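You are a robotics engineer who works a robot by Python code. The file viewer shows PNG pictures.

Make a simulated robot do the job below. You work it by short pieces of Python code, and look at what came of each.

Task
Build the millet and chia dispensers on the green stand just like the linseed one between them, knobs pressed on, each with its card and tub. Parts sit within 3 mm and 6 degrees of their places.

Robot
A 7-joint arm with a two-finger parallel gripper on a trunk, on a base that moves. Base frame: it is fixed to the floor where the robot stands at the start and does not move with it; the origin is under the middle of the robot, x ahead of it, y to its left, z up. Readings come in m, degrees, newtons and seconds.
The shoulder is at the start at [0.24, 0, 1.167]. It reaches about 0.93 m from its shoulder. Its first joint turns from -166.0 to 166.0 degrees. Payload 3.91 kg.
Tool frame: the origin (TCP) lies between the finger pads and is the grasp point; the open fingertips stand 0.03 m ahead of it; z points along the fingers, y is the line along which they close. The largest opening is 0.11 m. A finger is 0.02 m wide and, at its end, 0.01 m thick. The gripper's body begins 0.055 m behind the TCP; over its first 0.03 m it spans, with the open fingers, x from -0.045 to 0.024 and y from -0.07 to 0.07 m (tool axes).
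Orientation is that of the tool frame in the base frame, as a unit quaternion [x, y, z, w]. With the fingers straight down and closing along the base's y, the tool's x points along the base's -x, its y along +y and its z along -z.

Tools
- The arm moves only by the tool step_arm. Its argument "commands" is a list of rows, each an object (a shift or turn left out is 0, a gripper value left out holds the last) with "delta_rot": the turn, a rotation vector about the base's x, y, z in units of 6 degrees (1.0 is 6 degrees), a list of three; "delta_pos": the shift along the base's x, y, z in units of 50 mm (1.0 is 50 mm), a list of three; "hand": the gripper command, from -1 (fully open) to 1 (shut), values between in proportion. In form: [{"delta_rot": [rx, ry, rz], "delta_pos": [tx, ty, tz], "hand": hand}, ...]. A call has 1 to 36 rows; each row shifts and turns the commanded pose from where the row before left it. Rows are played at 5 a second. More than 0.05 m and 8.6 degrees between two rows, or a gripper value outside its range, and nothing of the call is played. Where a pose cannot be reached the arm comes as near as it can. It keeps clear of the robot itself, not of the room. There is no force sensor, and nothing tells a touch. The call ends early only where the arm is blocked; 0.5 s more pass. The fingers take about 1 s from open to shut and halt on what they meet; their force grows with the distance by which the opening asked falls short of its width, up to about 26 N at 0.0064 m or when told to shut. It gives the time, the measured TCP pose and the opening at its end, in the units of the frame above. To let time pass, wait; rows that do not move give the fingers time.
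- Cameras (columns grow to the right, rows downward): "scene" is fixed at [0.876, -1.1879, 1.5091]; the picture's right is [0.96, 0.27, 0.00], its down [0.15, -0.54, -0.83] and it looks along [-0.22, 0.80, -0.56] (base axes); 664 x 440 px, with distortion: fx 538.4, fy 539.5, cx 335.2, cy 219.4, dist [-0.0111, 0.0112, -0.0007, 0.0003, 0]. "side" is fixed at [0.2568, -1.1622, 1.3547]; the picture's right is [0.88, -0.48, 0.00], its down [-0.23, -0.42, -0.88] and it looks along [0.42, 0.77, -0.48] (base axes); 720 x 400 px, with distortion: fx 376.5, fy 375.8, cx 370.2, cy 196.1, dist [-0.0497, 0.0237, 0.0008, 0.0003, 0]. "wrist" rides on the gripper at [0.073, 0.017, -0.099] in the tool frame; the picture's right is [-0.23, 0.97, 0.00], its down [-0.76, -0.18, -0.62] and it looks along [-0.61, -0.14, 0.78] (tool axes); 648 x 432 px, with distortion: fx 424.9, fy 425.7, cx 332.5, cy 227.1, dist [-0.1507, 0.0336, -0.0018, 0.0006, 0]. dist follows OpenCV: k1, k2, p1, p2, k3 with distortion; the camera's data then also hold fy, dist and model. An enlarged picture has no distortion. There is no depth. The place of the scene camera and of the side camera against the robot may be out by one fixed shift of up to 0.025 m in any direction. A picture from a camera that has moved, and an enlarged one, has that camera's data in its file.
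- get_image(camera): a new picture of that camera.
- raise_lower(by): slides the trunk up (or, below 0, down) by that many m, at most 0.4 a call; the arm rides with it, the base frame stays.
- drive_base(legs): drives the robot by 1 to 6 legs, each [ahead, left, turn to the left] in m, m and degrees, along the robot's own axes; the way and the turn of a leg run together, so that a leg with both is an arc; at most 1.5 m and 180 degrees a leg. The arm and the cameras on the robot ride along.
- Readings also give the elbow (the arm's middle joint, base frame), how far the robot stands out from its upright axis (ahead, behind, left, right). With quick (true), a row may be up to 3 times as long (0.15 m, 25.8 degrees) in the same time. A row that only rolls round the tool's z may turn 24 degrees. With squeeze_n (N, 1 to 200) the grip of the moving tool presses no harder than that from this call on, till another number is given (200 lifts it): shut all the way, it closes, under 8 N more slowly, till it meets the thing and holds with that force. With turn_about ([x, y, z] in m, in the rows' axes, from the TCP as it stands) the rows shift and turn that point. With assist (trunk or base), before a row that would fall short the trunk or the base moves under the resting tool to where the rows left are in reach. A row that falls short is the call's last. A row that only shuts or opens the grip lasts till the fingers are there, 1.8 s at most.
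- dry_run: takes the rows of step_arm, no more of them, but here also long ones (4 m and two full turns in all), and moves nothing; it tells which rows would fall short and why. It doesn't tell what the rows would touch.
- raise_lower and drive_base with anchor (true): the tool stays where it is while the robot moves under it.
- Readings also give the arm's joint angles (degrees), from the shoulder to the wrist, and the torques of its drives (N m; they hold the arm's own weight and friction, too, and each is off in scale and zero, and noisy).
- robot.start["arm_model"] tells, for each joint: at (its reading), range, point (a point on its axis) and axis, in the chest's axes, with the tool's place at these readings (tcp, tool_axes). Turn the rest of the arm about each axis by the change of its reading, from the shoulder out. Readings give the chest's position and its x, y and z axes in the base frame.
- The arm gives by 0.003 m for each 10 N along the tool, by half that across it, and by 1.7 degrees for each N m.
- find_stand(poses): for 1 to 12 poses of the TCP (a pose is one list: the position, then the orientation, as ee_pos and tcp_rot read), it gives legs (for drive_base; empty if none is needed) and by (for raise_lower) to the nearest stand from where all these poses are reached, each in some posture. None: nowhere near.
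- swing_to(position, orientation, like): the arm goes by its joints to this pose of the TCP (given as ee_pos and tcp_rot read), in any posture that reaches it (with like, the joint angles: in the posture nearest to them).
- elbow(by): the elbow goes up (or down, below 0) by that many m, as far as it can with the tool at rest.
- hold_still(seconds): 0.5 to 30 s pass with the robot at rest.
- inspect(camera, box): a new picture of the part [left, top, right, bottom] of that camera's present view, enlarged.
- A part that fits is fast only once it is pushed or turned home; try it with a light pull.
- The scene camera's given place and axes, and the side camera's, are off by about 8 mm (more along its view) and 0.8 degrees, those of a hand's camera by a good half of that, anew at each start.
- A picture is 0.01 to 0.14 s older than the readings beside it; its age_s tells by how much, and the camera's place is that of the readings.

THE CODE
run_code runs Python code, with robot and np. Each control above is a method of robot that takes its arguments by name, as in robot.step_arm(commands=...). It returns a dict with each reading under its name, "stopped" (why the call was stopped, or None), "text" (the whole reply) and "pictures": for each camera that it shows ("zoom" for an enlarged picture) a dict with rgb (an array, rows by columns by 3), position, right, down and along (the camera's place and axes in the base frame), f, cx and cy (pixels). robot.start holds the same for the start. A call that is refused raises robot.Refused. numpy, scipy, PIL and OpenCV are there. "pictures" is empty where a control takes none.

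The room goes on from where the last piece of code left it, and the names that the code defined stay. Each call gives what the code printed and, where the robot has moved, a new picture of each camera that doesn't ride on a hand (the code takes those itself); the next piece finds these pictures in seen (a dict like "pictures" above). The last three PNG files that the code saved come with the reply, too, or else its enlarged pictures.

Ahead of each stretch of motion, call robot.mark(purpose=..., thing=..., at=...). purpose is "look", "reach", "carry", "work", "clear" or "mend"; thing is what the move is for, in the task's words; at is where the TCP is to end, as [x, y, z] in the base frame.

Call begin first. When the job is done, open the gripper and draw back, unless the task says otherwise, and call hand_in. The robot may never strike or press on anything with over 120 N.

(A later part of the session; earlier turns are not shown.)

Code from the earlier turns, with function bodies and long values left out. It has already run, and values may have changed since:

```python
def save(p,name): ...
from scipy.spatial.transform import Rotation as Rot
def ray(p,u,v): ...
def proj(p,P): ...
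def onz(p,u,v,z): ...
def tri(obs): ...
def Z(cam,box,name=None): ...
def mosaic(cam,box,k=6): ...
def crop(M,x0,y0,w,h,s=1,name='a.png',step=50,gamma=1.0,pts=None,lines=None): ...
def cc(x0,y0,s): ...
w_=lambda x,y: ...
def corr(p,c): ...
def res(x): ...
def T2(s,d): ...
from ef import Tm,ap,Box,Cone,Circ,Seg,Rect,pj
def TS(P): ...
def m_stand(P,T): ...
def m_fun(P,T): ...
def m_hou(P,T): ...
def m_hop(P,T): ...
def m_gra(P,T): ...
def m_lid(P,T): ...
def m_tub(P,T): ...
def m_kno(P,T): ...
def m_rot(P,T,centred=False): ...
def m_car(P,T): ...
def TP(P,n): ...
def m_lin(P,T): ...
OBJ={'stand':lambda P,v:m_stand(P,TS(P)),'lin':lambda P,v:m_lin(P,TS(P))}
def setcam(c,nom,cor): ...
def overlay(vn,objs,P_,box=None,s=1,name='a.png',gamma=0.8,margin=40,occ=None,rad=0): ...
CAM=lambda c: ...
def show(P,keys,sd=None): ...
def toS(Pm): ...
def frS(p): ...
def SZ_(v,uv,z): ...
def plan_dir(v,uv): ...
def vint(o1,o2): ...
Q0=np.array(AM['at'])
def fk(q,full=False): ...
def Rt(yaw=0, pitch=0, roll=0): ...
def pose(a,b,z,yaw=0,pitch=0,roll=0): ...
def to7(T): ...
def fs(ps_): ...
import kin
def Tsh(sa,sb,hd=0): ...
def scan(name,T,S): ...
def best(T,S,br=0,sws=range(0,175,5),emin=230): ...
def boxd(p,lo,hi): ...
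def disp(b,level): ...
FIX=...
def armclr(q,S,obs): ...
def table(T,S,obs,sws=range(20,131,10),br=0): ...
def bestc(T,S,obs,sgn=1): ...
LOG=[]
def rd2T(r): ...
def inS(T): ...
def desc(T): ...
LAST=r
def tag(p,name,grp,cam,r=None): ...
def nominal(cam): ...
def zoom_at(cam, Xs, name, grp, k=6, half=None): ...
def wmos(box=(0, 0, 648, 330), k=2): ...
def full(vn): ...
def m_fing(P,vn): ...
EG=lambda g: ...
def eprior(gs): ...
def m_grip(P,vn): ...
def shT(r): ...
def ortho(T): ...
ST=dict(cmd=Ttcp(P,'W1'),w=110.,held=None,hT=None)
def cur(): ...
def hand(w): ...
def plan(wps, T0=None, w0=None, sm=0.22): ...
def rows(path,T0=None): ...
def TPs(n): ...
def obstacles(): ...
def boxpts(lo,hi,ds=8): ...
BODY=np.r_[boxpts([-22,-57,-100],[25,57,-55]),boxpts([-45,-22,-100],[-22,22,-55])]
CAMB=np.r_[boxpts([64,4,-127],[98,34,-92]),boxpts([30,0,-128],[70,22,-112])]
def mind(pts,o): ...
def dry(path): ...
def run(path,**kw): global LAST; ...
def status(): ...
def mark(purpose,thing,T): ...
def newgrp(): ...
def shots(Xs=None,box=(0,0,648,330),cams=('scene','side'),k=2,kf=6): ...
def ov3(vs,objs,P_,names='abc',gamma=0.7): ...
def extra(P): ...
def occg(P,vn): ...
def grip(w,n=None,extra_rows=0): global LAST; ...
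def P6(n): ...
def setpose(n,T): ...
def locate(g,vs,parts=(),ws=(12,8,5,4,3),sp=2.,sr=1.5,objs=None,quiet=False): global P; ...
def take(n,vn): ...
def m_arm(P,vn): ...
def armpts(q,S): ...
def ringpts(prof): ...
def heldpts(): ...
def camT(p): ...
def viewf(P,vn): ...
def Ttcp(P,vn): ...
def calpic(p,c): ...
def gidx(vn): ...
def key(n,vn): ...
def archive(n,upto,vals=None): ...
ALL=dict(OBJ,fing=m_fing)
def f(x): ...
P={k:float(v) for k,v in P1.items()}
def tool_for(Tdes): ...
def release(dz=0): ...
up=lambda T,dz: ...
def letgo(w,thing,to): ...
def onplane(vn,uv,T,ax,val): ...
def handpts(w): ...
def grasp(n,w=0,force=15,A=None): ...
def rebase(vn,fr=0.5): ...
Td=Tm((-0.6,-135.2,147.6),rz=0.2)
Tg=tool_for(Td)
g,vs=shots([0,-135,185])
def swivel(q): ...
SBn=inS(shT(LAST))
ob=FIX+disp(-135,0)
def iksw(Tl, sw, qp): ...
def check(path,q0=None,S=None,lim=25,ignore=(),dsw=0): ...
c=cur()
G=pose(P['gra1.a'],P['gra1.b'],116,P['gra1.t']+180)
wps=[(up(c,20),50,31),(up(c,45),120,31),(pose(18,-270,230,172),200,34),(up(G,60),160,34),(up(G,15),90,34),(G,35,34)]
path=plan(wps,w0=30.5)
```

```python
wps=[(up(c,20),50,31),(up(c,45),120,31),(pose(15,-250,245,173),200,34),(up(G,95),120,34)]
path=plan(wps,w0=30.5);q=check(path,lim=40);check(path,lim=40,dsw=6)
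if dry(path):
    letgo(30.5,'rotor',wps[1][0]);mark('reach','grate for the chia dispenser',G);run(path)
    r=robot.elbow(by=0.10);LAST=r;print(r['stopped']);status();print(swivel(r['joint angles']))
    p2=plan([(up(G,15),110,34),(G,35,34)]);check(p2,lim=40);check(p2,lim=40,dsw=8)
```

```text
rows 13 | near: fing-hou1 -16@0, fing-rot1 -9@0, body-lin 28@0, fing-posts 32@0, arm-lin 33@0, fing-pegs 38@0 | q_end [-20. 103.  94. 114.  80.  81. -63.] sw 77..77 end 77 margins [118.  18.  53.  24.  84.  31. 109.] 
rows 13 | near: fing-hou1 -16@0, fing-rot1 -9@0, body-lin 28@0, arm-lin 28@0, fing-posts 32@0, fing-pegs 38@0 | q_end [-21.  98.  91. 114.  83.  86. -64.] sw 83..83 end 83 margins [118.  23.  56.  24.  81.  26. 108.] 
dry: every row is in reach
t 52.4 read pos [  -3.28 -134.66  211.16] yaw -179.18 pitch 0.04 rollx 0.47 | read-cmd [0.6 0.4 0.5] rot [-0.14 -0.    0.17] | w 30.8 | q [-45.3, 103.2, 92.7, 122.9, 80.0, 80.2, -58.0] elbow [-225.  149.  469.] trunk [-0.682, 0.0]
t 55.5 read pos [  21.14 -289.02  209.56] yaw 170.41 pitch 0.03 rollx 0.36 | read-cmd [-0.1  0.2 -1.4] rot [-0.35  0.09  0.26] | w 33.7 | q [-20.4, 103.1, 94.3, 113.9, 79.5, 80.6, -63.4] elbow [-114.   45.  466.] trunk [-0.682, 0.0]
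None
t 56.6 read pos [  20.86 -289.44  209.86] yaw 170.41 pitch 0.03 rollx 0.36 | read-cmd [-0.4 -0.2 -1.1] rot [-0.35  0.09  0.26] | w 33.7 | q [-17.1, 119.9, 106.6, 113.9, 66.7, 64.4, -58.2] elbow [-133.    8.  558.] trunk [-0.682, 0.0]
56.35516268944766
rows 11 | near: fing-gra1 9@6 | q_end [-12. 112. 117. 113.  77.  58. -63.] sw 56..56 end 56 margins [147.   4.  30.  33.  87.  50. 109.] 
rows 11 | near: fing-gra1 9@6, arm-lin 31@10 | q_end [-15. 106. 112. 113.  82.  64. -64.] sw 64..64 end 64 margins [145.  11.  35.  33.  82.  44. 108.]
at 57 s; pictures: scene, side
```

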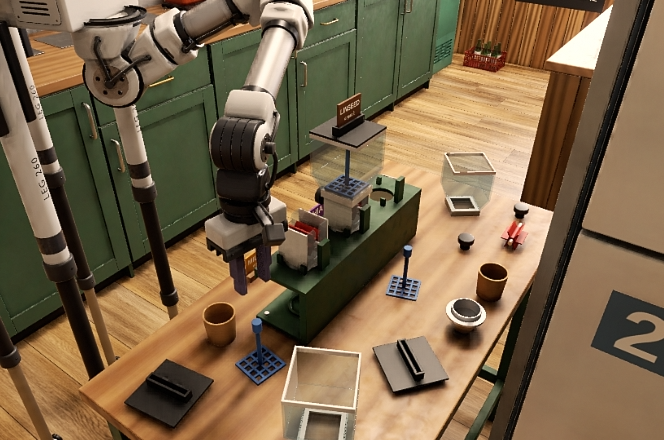

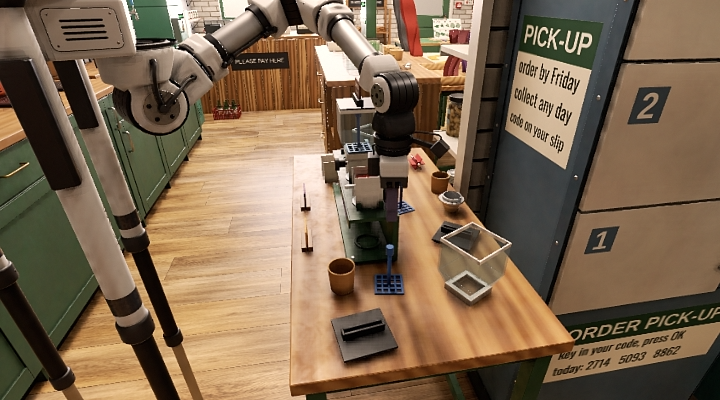

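```python
run(p2);print('sw',swivel(LAST['joint angles']))
g,vs=shots([21,-289,80]);A=locate(g,vs,['gra1']);ov3(vs,ALL,P)
```

```text
t 58.8 read pos [  22.57 -289.17  116.16] yaw 170.41 pitch 0.03 rollx 0.36 | read-cmd [1.3 0.  0.2] rot [-0.35  0.09  0.26] | w 33.7 | q [-15.8, 103.8, 110.1, 112.9, 84.2, 66.1, -64.6] elbow [-99.  19. 462.] trunk [-0.682, 0.0]
sw 67.20657224522206
{'g12w': (1227, 0.5), 'g12c': (752, 0.5), 'g12i': (858, 0.31)}
tool pos [  21.98 -289.01  116.16] yaw 170.39 pitch -0.02 rollx 0.44 | minus cmd [0.73 0.2  0.16] [-0.44  0.05  0.24] e [-0.51  0.34  0.   -0.09 -0.01 -0.02] sd [0.03 0.06 0.04 0.02 0.02 0.01]
gra1.a=21.10(0.04), gra1.b=-289.18(0.05), gra1.z=-0.09(0.08), gra1.rx=-0.03(0.04), gra1.ry=0.03(0.04), gra1.t=-9.84(0.08)
at 59 s; pictures: scene, side, a.png, b.png, c.png
```

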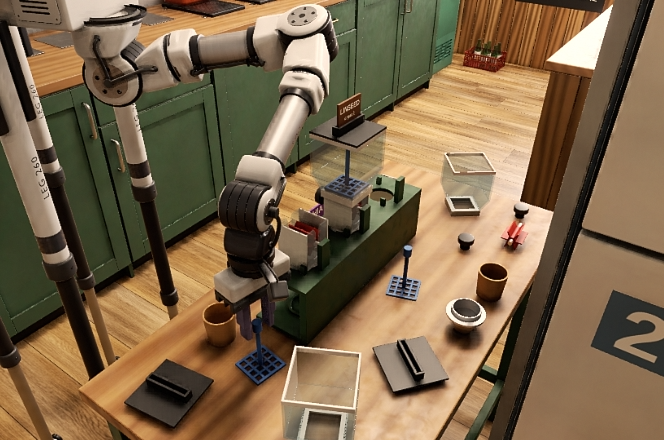

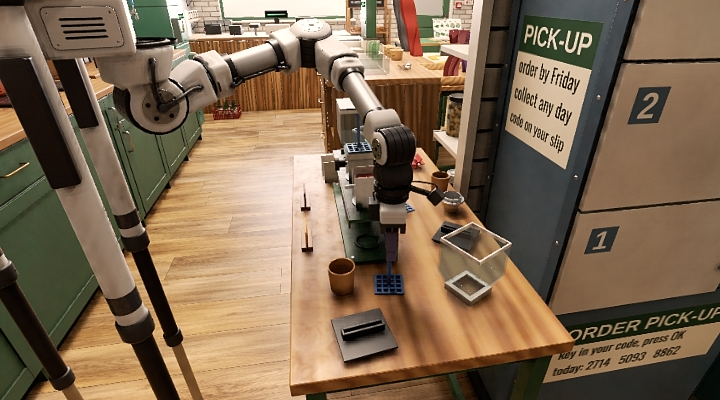

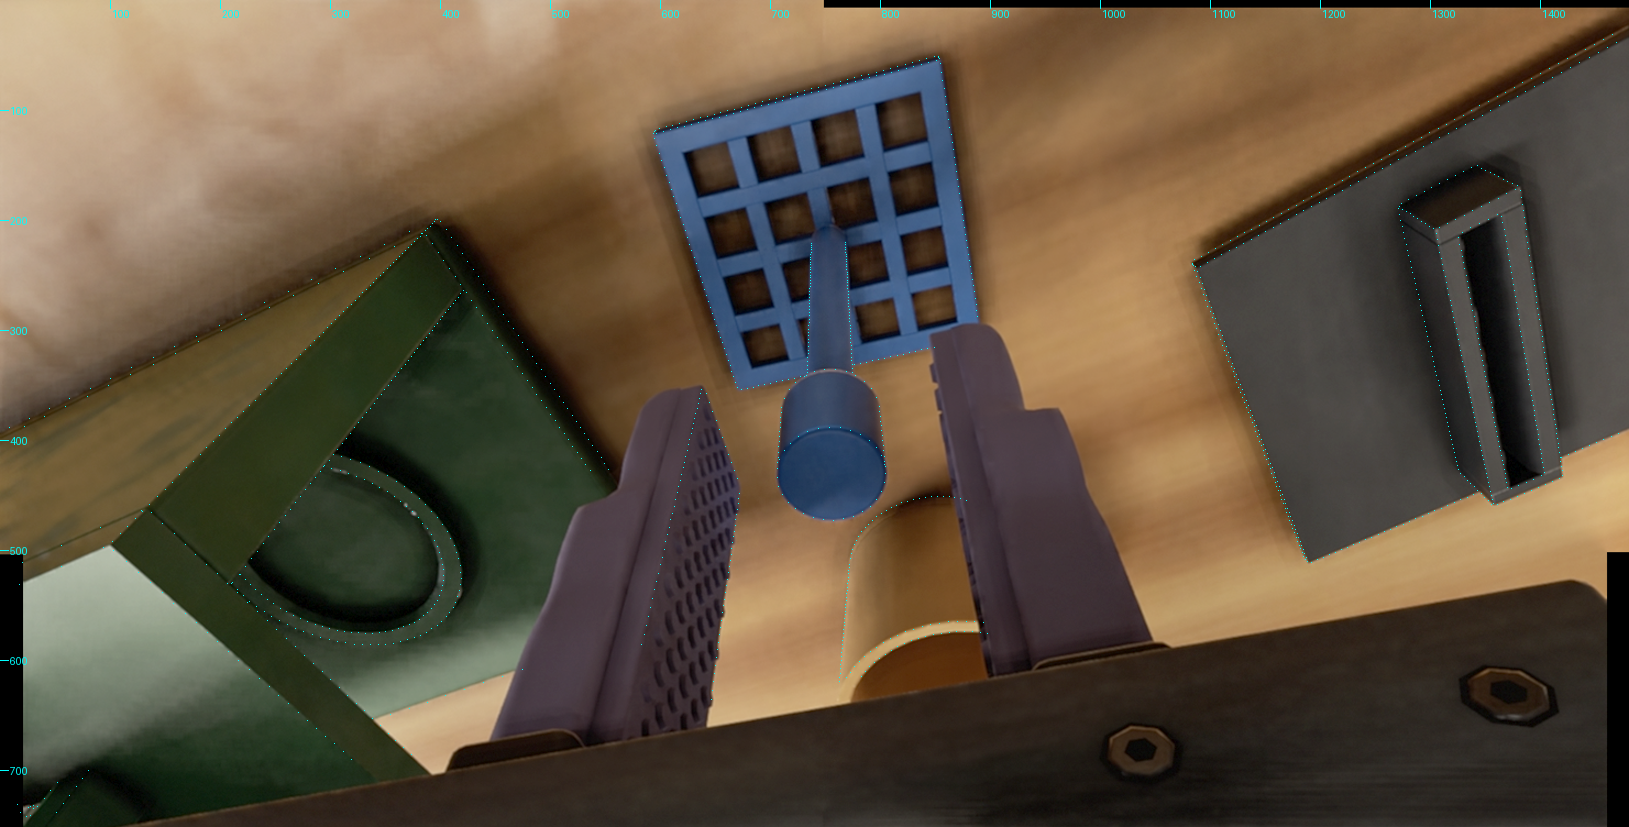

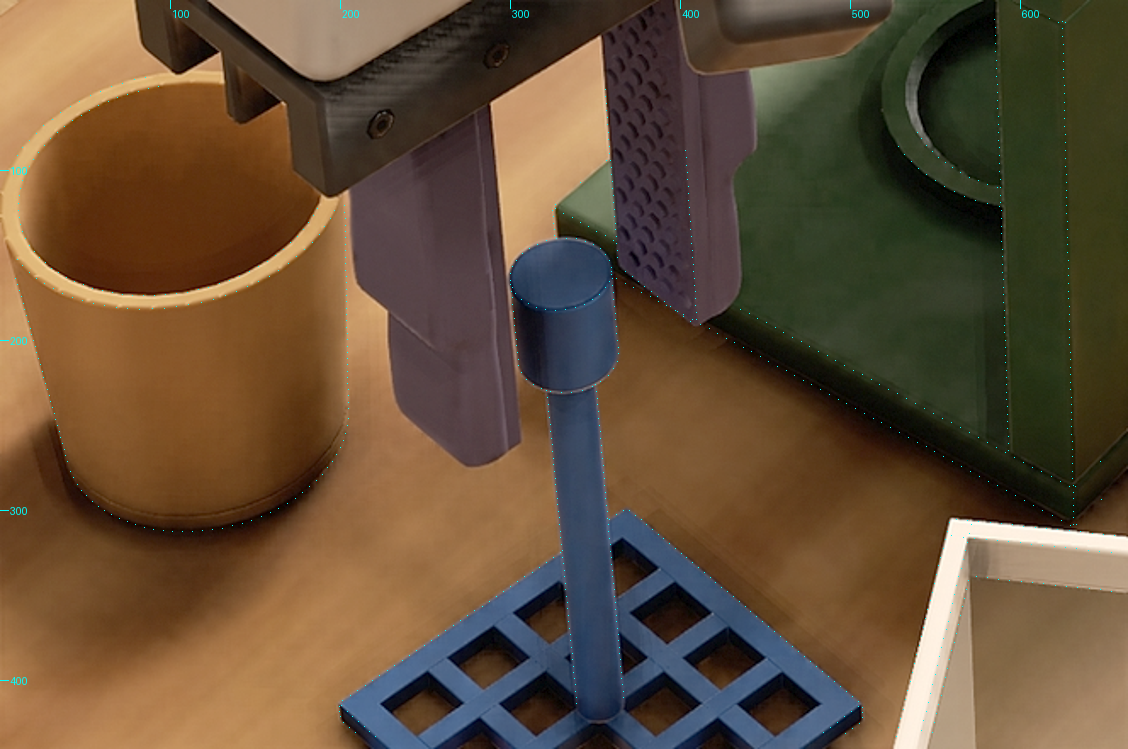

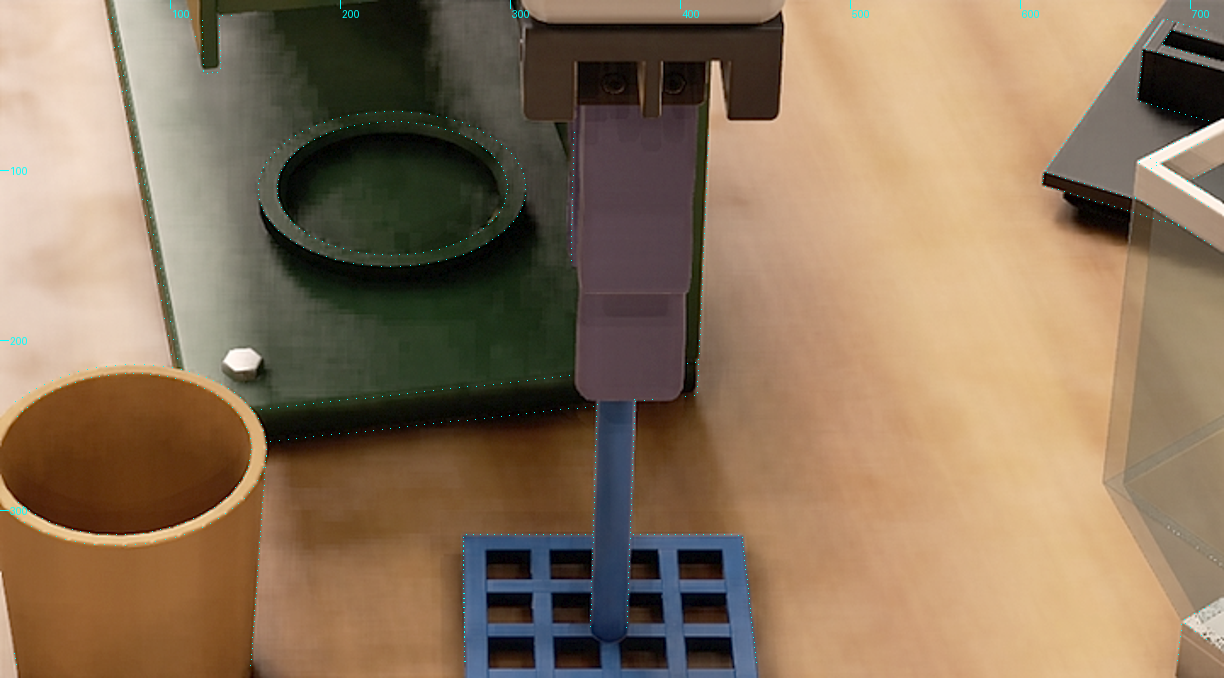

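```python
grasp('gra1',A=A)
Td=TPs('hop1')@Tm((0,0,15.0));Tg=tool_for(Td);print(desc(Tg));c=cur()
wps=[(up(c,60),120),(pose(45,-300,262,176),180),(pose(120,-322,280,195),160),(up(Tg,140),140),(up(Tg,50),130),(up(Tg,14),50),(up(Tg,10),20)]
path=plan(wps);q=check(path,lim=30);check(path,lim=30,dsw=12)
if dry(path):
    mark('carry','grate into the chia hopper',Tg);run(path);print('sw',swivel(LAST['joint angles']))
    g,vs=shots([185,-334,55]);A=locate(g,vs,['hop1']);ov3(vs,ALL,P)
```

```text
t 60.5 read pos [  21.84 -289.21  116.36] yaw 170.41 pitch 0.03 rollx 0.36 | read-cmd [0.6 0.  0.4] rot [-0.35  0.09  0.26] | w 15.0 | q [-15.8, 103.8, 110.1, 113.0, 84.2, 66.1, -64.7] elbow [-99.  19. 462.] trunk [-0.682, 0.0]
pos [ 185.28 -333.63  131.26] yaw -152.28 pitch -0.06 rollx 0.41
rows 23 | near: held-hop1 -41@15, fing-hop1 -19@22, held-table 1@0, arm-lin 23@0 | q_end [  2. 100. 111.  73.  74.  73. -79.] sw 67..67 end 67 margins [146.  11.  36.  33.  80.  33.  93.] 
rows 23 | near: held-hop1 -41@15, fing-hop1 -19@22, arm-lin -4@22, held-table 1@0 | q_end [  0.  93. 101.  73.  84.  80. -81.] sw 79..79 end 79 margins [145.  20.  44.  33.  73.  25.  91.] 
dry: every row is in reach
t 65.2 read pos [ 186.41 -332.14  140.06] yaw -152.15 pitch 0.04 rollx 0.46 | read-cmd [ 1.1  1.5 -1.2] rot [-0.08  0.06  0.13] | w 15.0 | q [0.9, 96.1, 105.2, 72.6, 79.3, 77.2, -80.1] elbow [-57. -74. 416.] trunk [-0.682, 0.0]
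sw 74.11749512184954
{'g13w': (1064, 0.49), 'g13c': (567, 0.44), 'g13i': (932, 0.21)}
tool pos [ 186.04 -332.73  140.74] yaw -152.23 pitch 0.07 rollx 0.44 | minus cmd [ 0.76  0.9  -0.52] [-0.08  0.1   0.05] e [-0.54 -0.45  0.67  0.01  0.04 -0.07] sd [0.03 0.04 0.05 0.02 0.02 0.02]
hop1.a=184.68(0.04), hop1.b=-334.25(0.05), hop1.z=-0.08(0.04), hop1.rx=-0.01(0.02), hop1.ry=0.03(0.02), hop1.t=27.45(0.03)
gra1.a=185.63(0.03), gra1.b=-333.18(0.04), gra1.z=24.59(0.06), gra1.rx=-0.12(0.04), gra1.ry=0.05(0.05), gra1.t=27.54(0.07)
in hand [ -0.43  -0.69 116.14] z axis [-0.     0.006 -1.   ] x axis [ 1.     0.004 -0.   ]
at 65 s; pictures: scene, side, a.png, b.png, c.png
```

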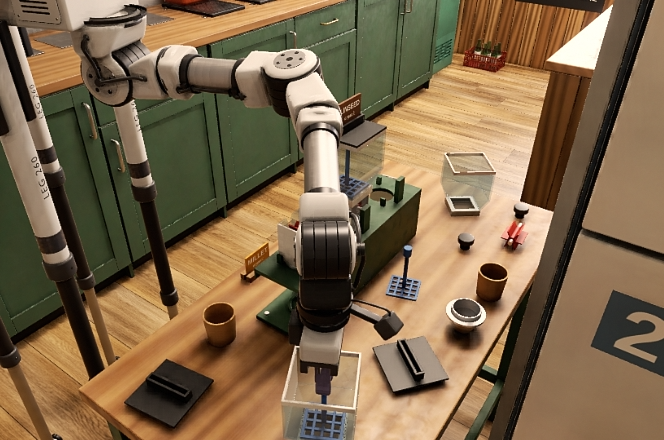

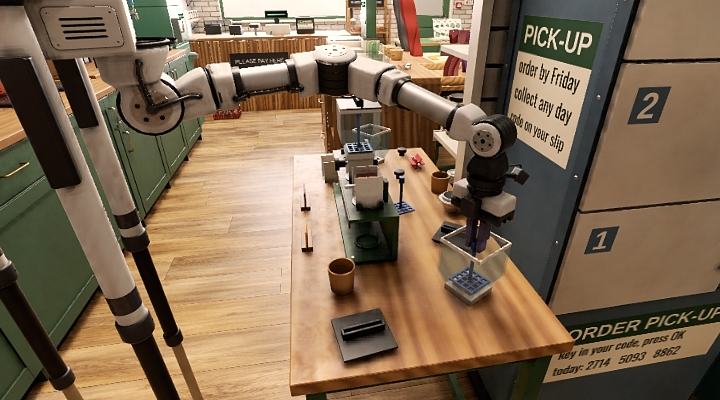

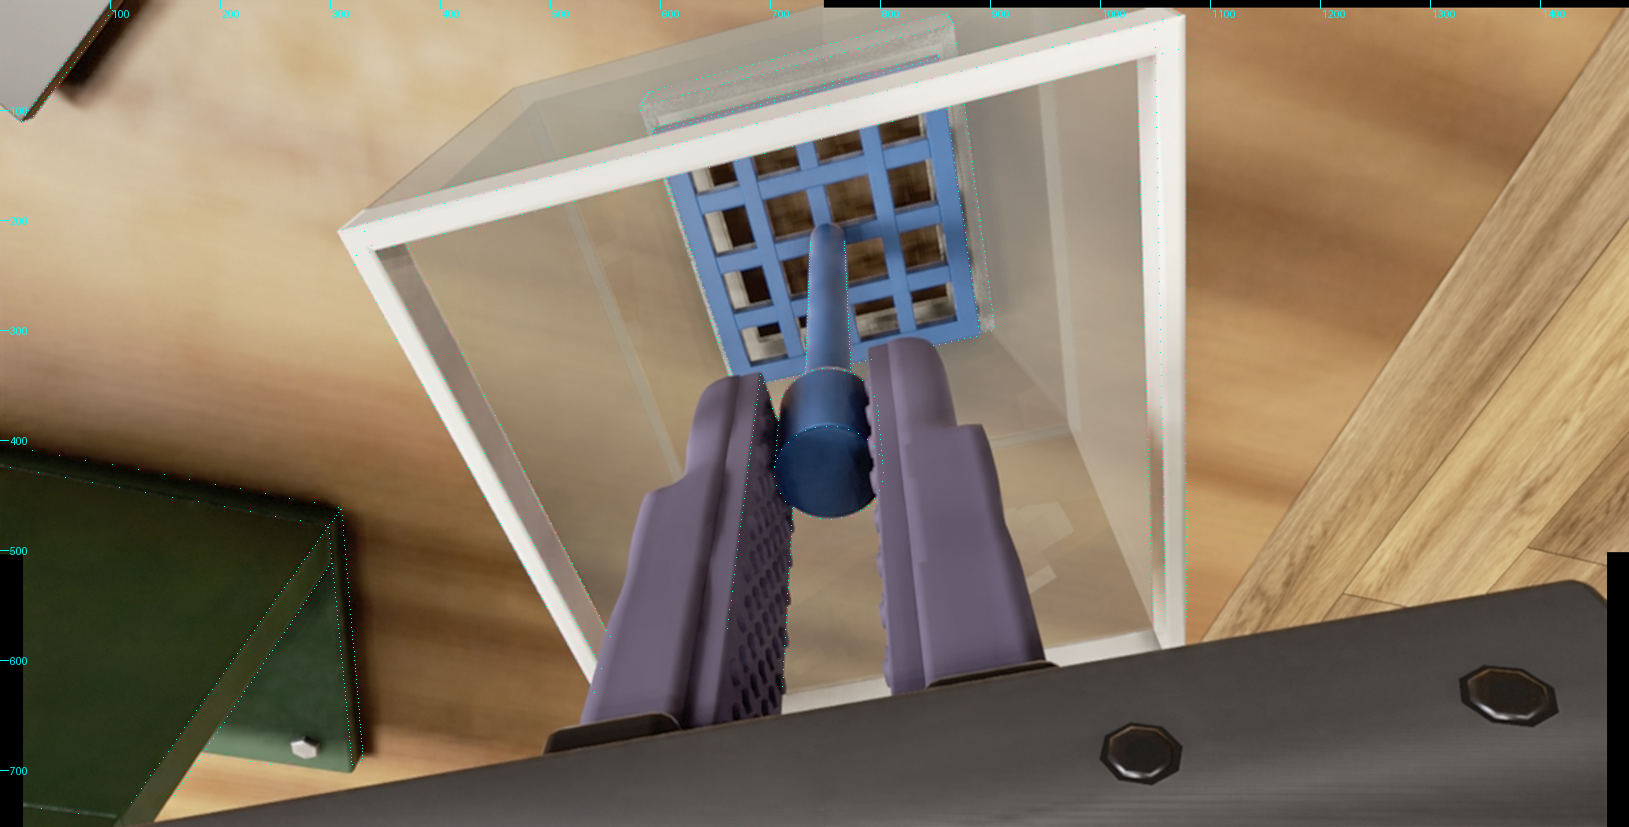

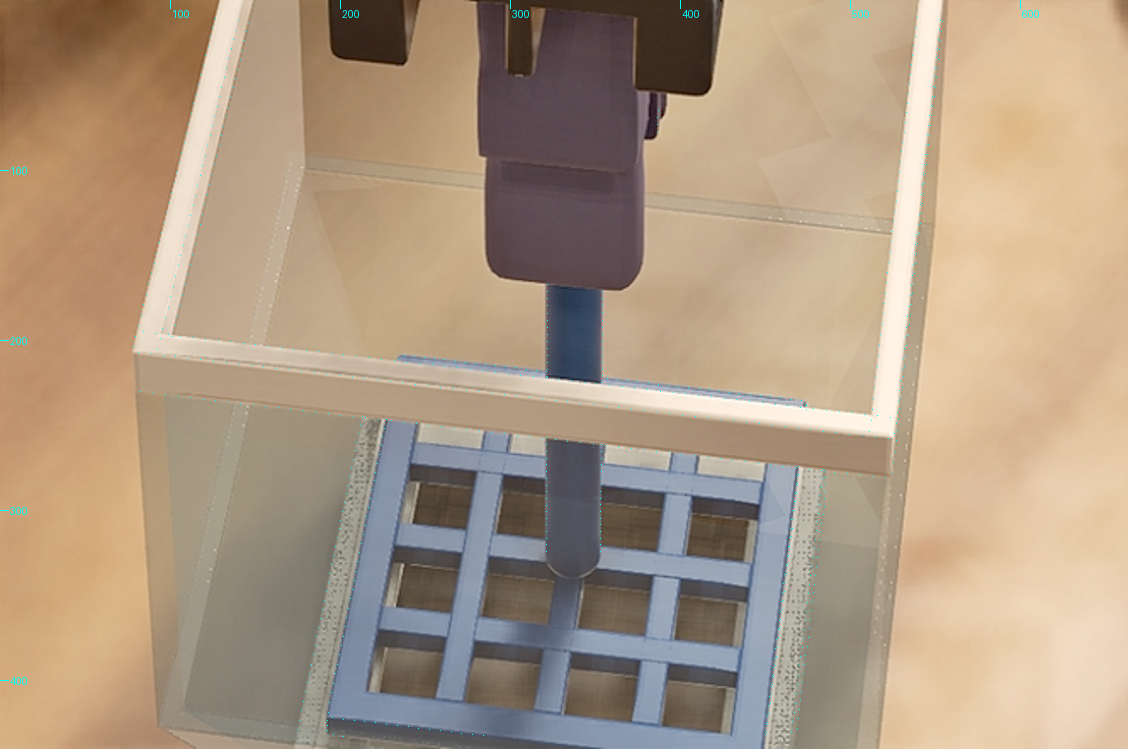

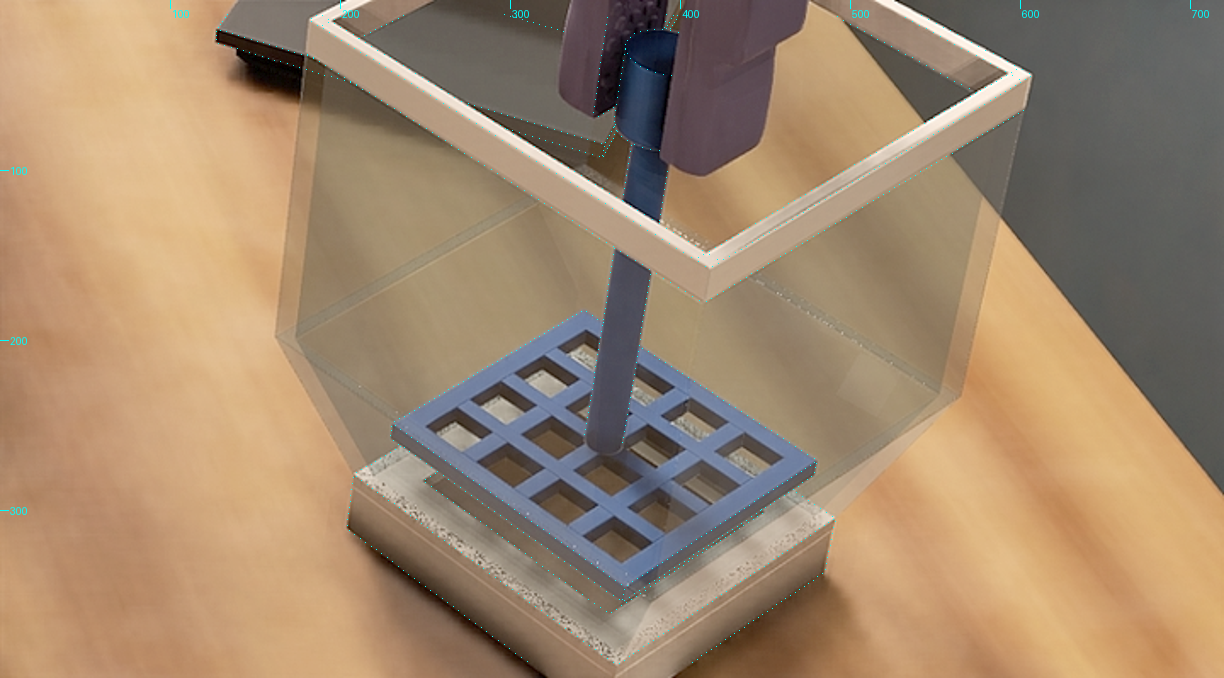

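```python
S_=inS(shT(LAST));ap_=armpts(LAST['joint angles'],S_);ob=obstacles()
print([round(mind(ap_,[o]),1) for o in ob['lin']])
gq='g%d'%ST['n'];zoom_at('scene',[0,0,350],'tc',gq,4);zoom_at('side',[0,0,350],'ti',gq,4)
overlay('tc',{'l':OBJ['lin']},P,full('tc'),1.7,'a.png');overlay('ti',{'l':OBJ['lin']},P,full('ti'),1.7,'b.png')
```

```text
[np.float64(160.7), np.float64(130.0), np.float64(41.2), np.float64(38.6), np.float64(10.3), np.float64(185.6)]
at 65 s; pictures: a.png, b.png
```

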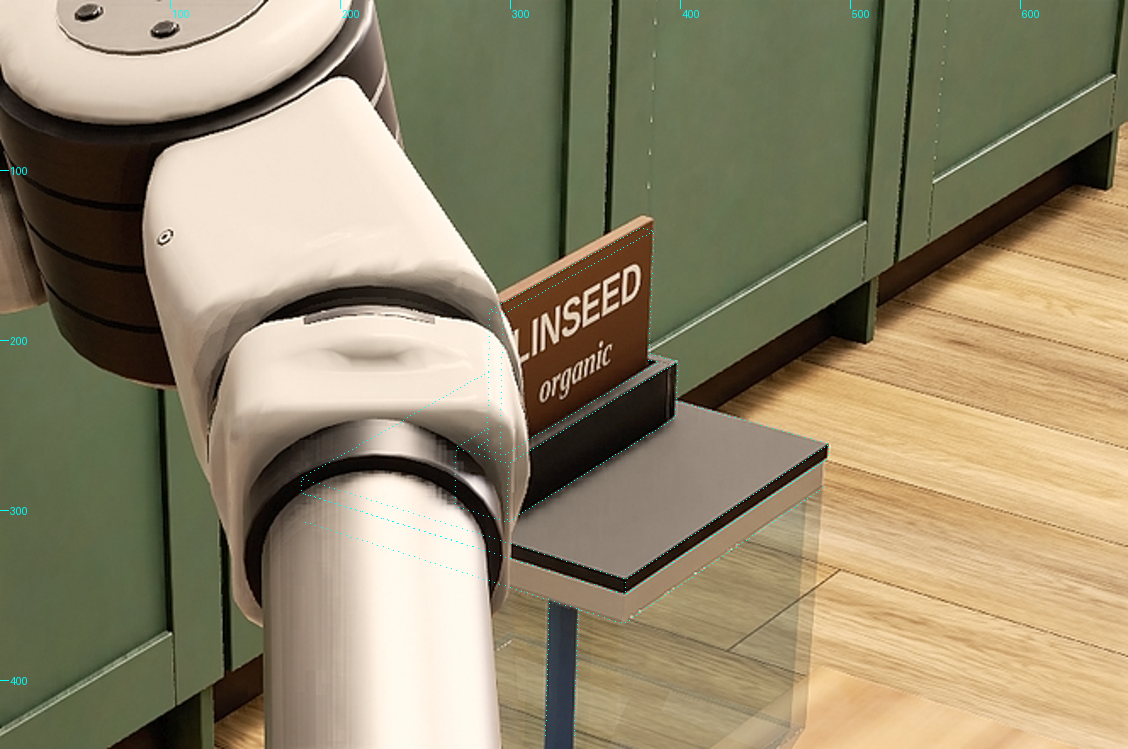

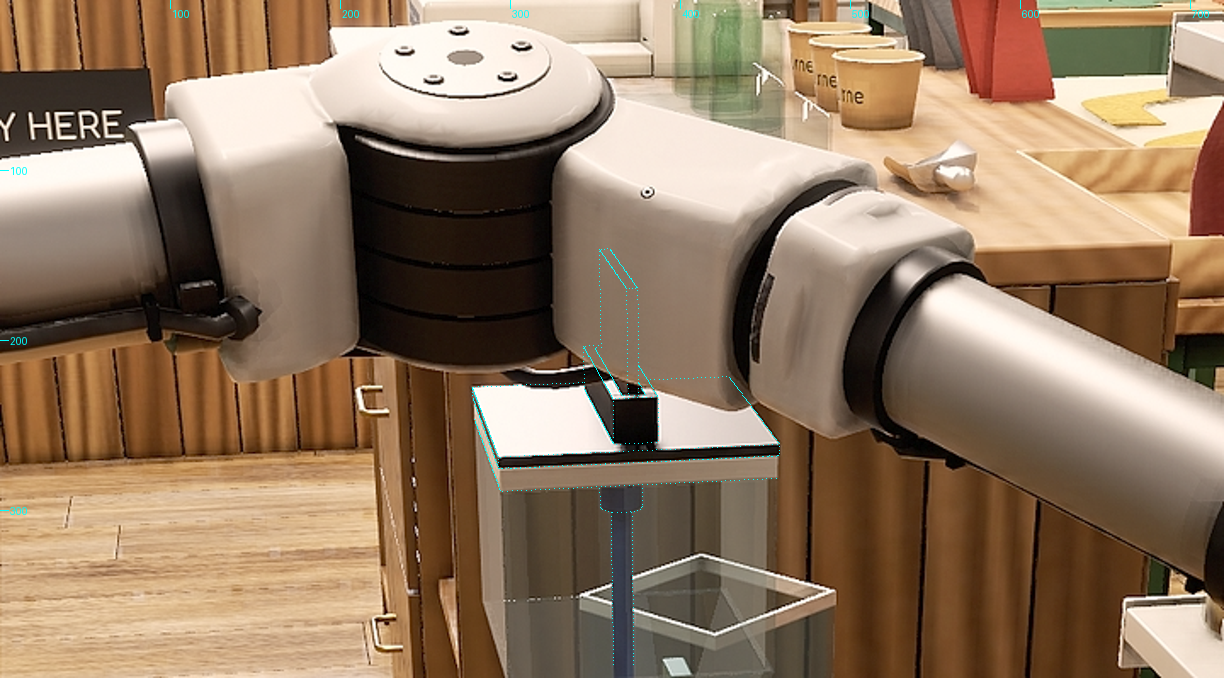

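```python
def clr():
    ap_=armpts(LAST['joint angles'],inS(shT(LAST)));ob=obstacles();d,n=min((mind(ap_,o),n) for n,o in ob.items());print('sw %.1f arm clearance %.0f (%s)'%(swivel(LAST['joint angles']),d,n))
_ob0=obstacles
def obstacles():
    o=_ob0();o['lin'][4]=(np.eye(4),[-4,-36,326],[4,36,382]);return o
rebase(vs[0])
r=robot.elbow(by=0.07);LAST=r;status();clr()
Td=TPs('hop1')@Tm((0,0,14.9));Tg=tool_for(Td)
run(plan([(up(Tg,6),15),(Tg,15)]));clr()
archive('gra1',ST['n'])
g,vs=shots([185,-334,55]);A=locate(g,vs,['hop1']);ov3(vs[1:],ALL,P)
```

```text
t 66.4 read pos [ 186.37 -332.04  140.26] yaw -152.15 pitch -0.08 rollx 0.47 | read-cmd [ 0.3  0.7 -0.5] rot [ 0.01 -0.09  0.1 ] | w 15.0 | q [6.9, 108.5, 125.4, 72.7, 58.7, 64.2, -74.9] elbow [ -64. -111.  483.] trunk [-0.682, 0.0]
sw 50.8 arm clearance 83 (hop1)
t 68.0 read pos [ 185.49 -334.99  131.16] yaw -152.15 pitch -0.08 rollx 0.47 | read-cmd [ 0.3 -1.   0.2] rot [-0.05 -0.18  0.17] | w 15.0 | q [6.2, 106.4, 123.0, 72.5, 62.0, 65.3, -76.3] elbow [ -61. -105.  469.] trunk [-0.682, 0.0]
sw 53.8 arm clearance 72 (lin)
{'g14w': (1035, 0.47), 'g14c': (523, 0.37), 'g14i': (928, 0.16)}
tool pos [ 185.   -334.68  131.68] yaw -152.19 pitch 0.02 rollx 0.41 | minus cmd [-0.17 -0.68  0.71] [-0.06 -0.06  0.14] e [-0.35  0.45  0.51  0.03  0.11 -0.03] sd [0.03 0.04 0.05 0.02 0.02 0.02]
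hop1.a=184.69(0.04), hop1.b=-334.19(0.05), hop1.z=-0.07(0.04), hop1.rx=0.00(0.02), hop1.ry=0.02(0.02), hop1.t=27.46(0.03)
gra1.a=184.68(0.03), gra1.b=-335.20(0.05), gra1.z=15.32(0.06), gra1.rx=-0.17(0.05), gra1.ry=0.05(0.04), gra1.t=27.60(0.09)
in hand [ -0.48  -0.53 116.36] z axis [ 0.     0.004 -1.   ] x axis [1.    0.004 0.   ]
at 68 s; pictures: scene, side, a.png, b.png
```

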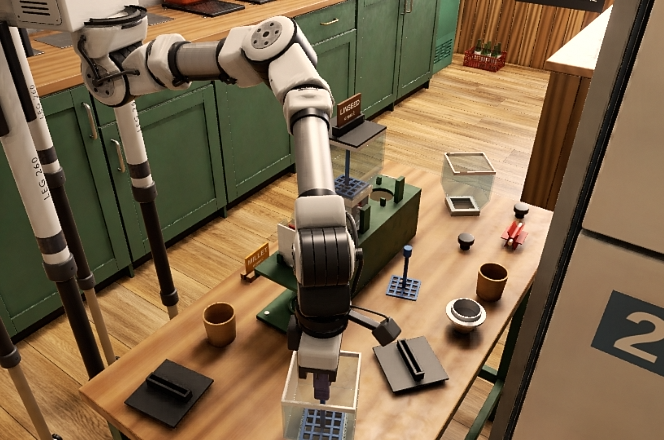

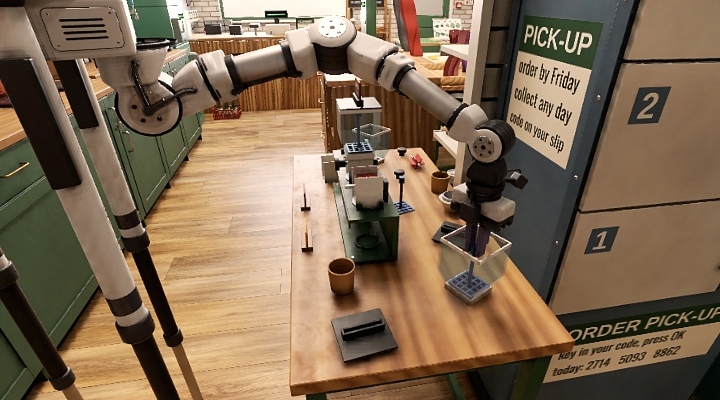

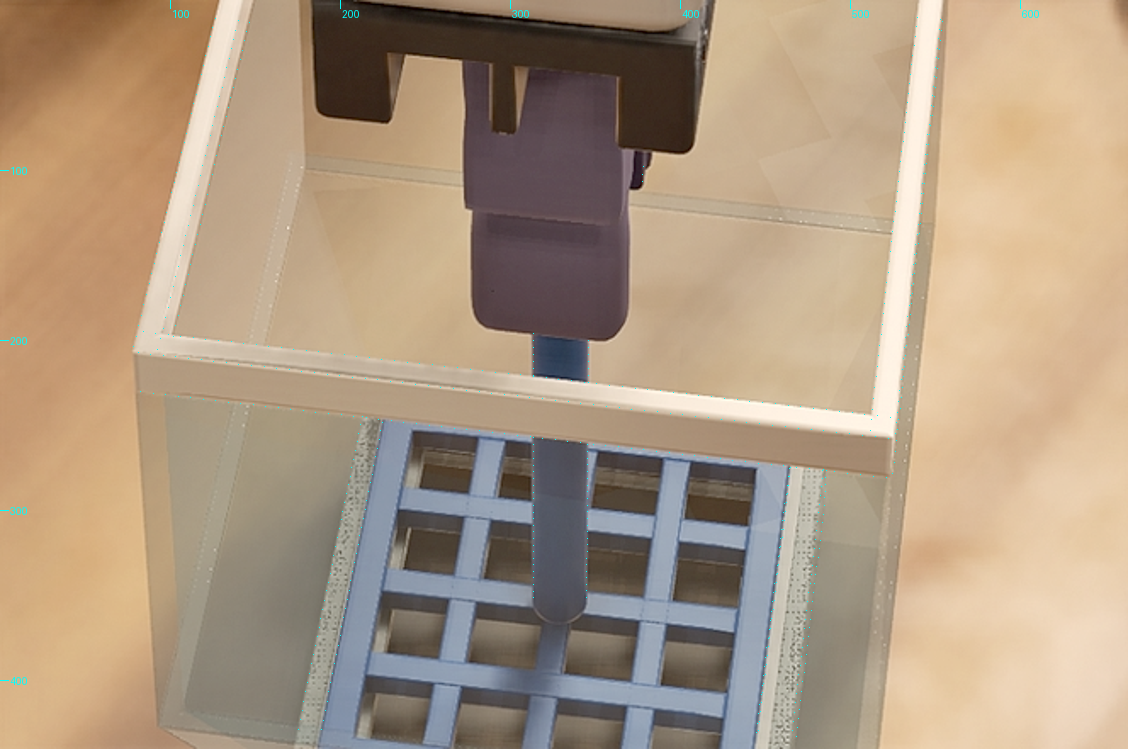

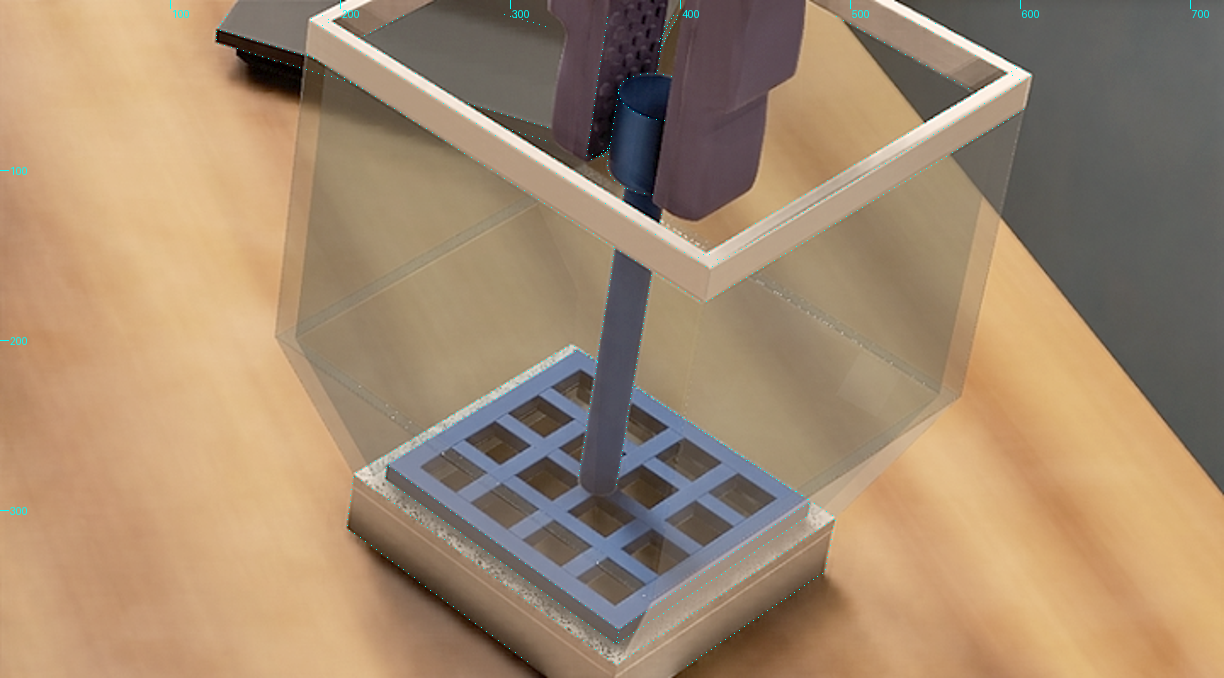

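```python
c=cur();ST['held']=None
G=TPs('hop1')@pose(0,0,134,180)
wps=[(up(c,38),100,44),(up(G,42),15,110),(up(G,42.2),15,110),(up(G,38),20,110),(G,50,110)]
path=plan(wps,w0=30,sm=0.15)
for T,w in path: print(np.round(T[2,3]-30,1),round(w))
```

```text
102.7 31
112.3 34
128.2 42
139.0 60
143.3 85
144.9 104
143.2 110
136.9 110
127.9 110
118.3 110
109.6 110
104.8 110
103.9 110
at 68 s; pictures: none, as the robot has not moved
```

```python
letgo(26,'grate',up(G,38))
mark('reach','hopper for the chia dispenser',G)
p1=plan([(up(c,36),90,52),(up(G,40),12,110)],sm=0.15);p1+=[p1[-1]]
run(p1);clr()
if LAST['grip_width']>0.108:
    run(plan([(up(G,12),70),(G,35)]));clr()
    archive('gra1',ST['n'])
    g,vs=shots([185,-334,90],kf=4);A=locate(g,vs,['hop1','gra1']);ov3(vs[:2],ALL,P)
```

```text
t 68.8 read pos [ 185.39 -335.02  131.16] yaw -152.15 pitch -0.08 rollx 0.47 | read-cmd [ 0.2 -1.   0.2] rot [-0.05 -0.18  0.17] | w 25.7 | q [6.2, 106.4, 123.0, 72.5, 62.0, 65.3, -76.3] elbow [ -61. -105.  469.] trunk [-0.682, 0.0]
t 70.7 read pos [ 185.45 -334.58  173.46] yaw -152.15 pitch -0.08 rollx 0.47 | read-cmd [ 0.7 -0.4 -0.5] rot [-0.37 -0.3   0.38] | w 108.1 | q [4.5, 109.0, 119.2, 73.5, 61.7, 69.1, -76.4] elbow [-64. -95. 490.] trunk [-0.682, 0.0]
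sw 55.6 arm clearance 86 (lin)
t 72.6 read pos [ 185.55 -335.5   135.26] yaw -152.15 pitch -0.08 rollx 0.47 | read-cmd [ 0.8 -1.3  1.3] rot [-0.37 -0.3   0.38] | w 108.1 | q [5.4, 105.6, 121.1, 72.9, 63.8, 66.3, -77.0] elbow [-61. -99. 465.] trunk [-0.682, 0.0]
sw 55.8 arm clearance 69 (lin)
{'g15w': (1018, 0.44), 'g15c': (739, 0.3), 'g15i': (1608, 0.17)}
tool pos [ 184.06 -334.99  134.33] yaw -152.32 pitch -0.01 rollx 0.49 | minus cmd [-0.67 -0.82  0.4 ] [-0.43 -0.26  0.22] e [-1.25  0.96 -0.93 -0.04  0.06 -0.16] sd [0.03 0.05 0.06 0.03 0.03 0.02]
hop1.a=184.60(0.05), hop1.b=-334.14(0.06), hop1.z=0.08(0.05), hop1.rx=0.03(0.03), hop1.ry=0.01(0.02), hop1.t=27.40(0.03)
gra1.a=184.62(0.05), gra1.b=-335.33(0.06), gra1.z=14.98(0.08), gra1.rx=-0.04(0.04), gra1.ry=0.03(0.05), gra1.t=27.46(0.10)
at 73 s; pictures: scene, side, a.png, b.png
```

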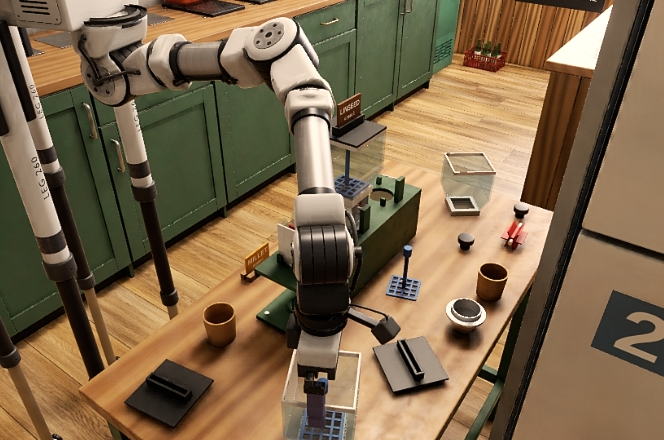

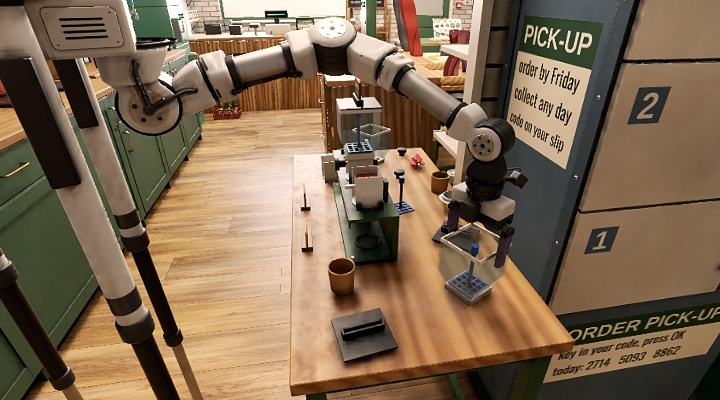

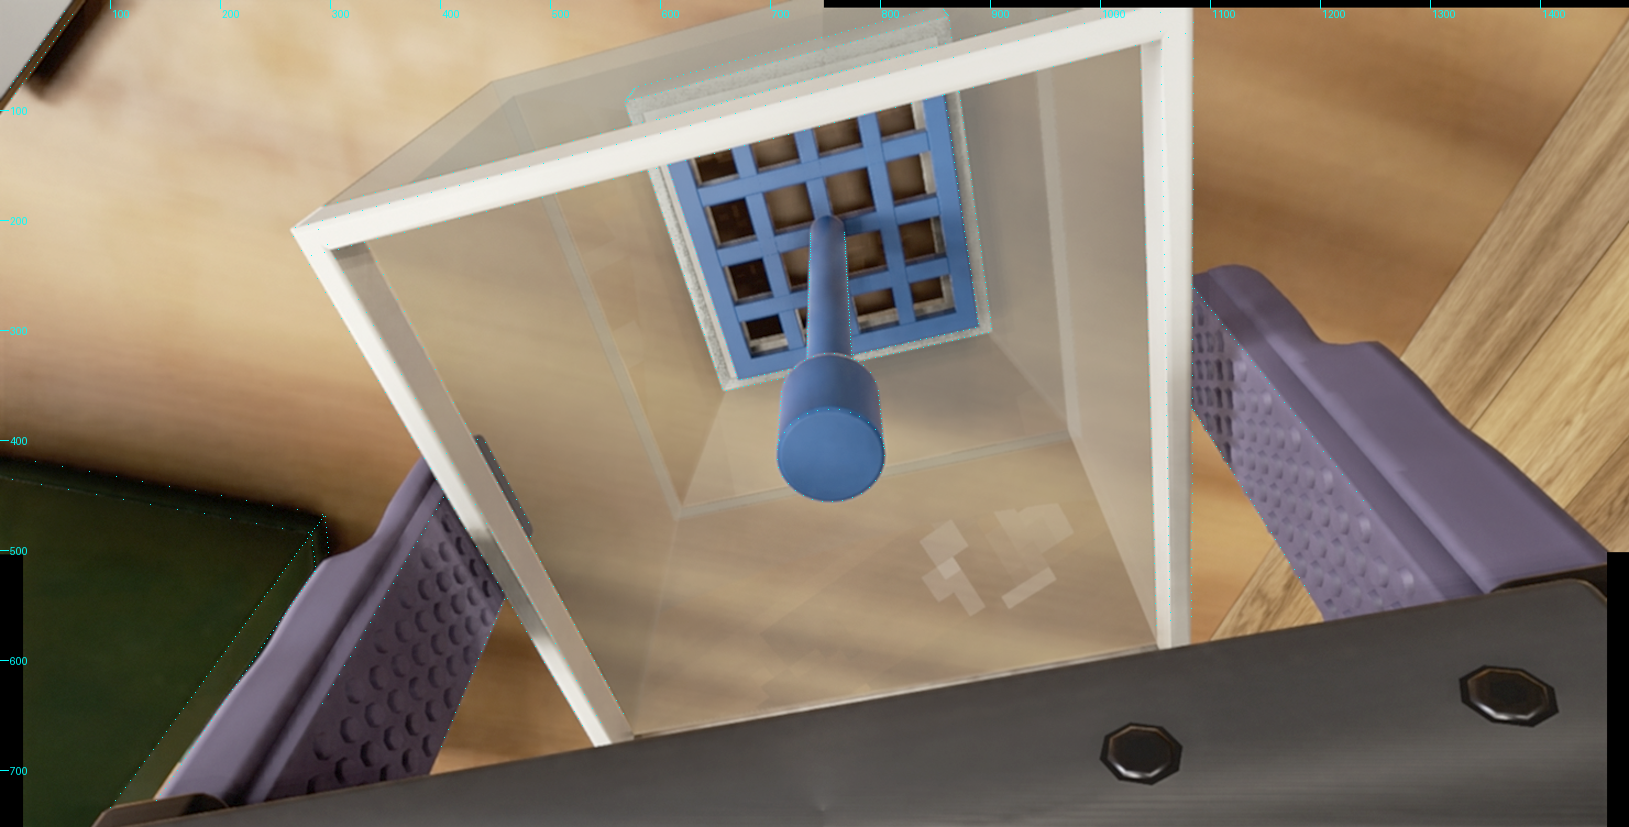

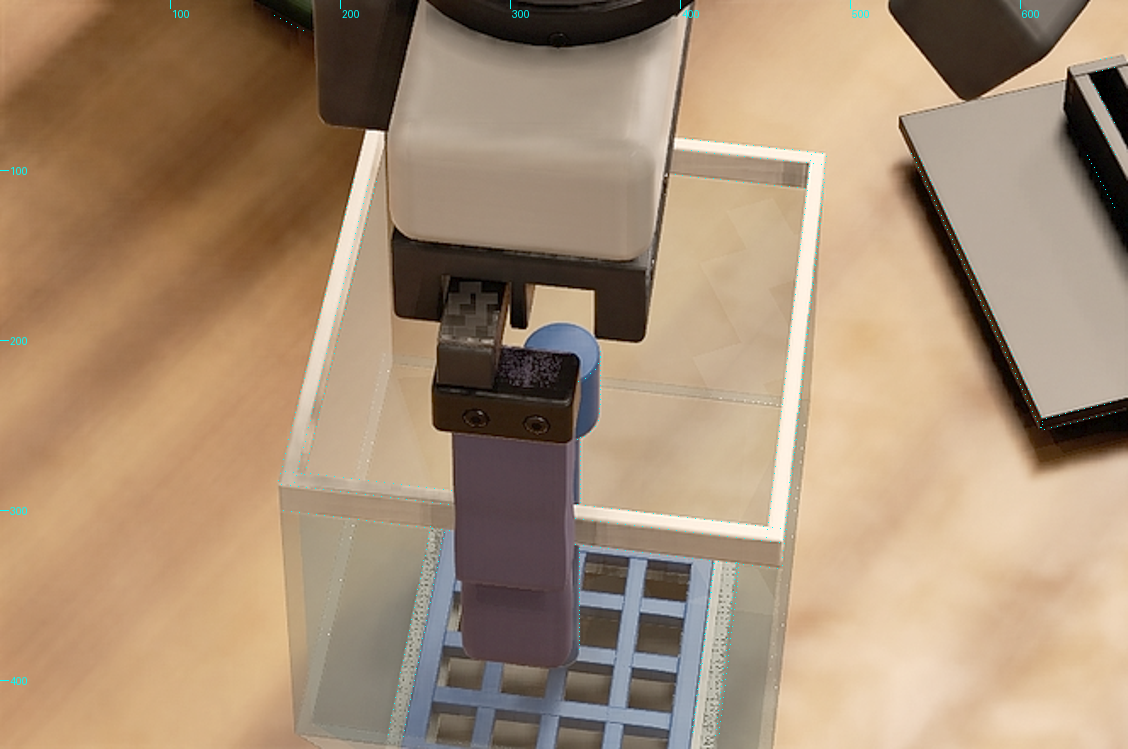

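```python
_ob1=obstacles
def obstacles():
    o=_ob1()
    if ST['held'] and ST.get('rider'): o.pop(ST['rider'][0],None)
    return o
def locate2(g,vs,parts=(),**kw):
    if ST['held'] and ST.get('rider'):
        n,Tr=ST['rider'];setpose(n,inS(Ttcp(P,vs[0]))@ST['hT']@Tr);parts=list(parts)+[n]
    A=locate(g,vs,parts,**kw)
    if ST['held'] and ST.get('rider'):
        Tr=np.linalg.inv(TPs(ST['held']))@TPs(n);ST['rider']=(n,Tr);print('rider',np.round(Tr[:3,3],2),np.round(Rot.from_matrix(Tr[:3,:3]).as_euler('xyz',degrees=True),2))
    return A
grasp('hop1',0,20,A=A);archive('gra1',ST['n']);ST['rider']=('gra1',np.linalg.inv(TPs('hop1'))@TPs('gra1'))
Td=Tm((P['hou1.a'],P['hou1.b'],192.6),rz=P['hou1.t']);Tg=tool_for(Td);print(desc(Tg));c=cur()
wps=[(up(c,25),60),(up(c,110),130),(pose(125,-290,345,197),150),(pose(25,-175,365,181),140),(up(Tg,34),90),(up(Tg,20),40),(up(Tg,16),15)]
path=plan(wps,sm=0.3);q=check(path,lim=30);check(path,lim=30,dsw=20);ok=dry(path)
```

```text
t 73.8 read pos [ 185.59 -335.59  135.16] yaw -152.38 pitch 0.01 rollx 0.11 | read-cmd [ 0.9 -1.4  1.2] rot [-0.1  -0.06  0.15] | w 97.9 | q [5.6, 105.6, 121.2, 72.6, 63.7, 66.6, -76.9] elbow [-57. -99. 466.] trunk [-0.682, 0.0]
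pos [  -1.48 -135.65  326.85] yaw -179.44 pitch -0.02 rollx 0.52
rows 27 | near: held-table -0@0, held-hou1 5@26, held-rot1 18@26, fing-lin 26@26, held-posts 30@26 | q_end [-49. 122.  83. 117.  58.  81. -49.] sw 56..65 end 65 margins [115.   1.  26.  30. 100.  31.  96.] 
rows 27 | near: held-table -0@0, arm-lin 2@0, held-hou1 5@26, held-rot1 18@26, fing-lin 26@26, held-posts 30@26 | q_end [-47. 113.  78. 117.  64.  89. -53.] sw 76..76 end 76 margins [117.  10.  43.  30.  83.  23.  92.] 
dry: every row is in reach
at 74 s; pictures: scene, side
```

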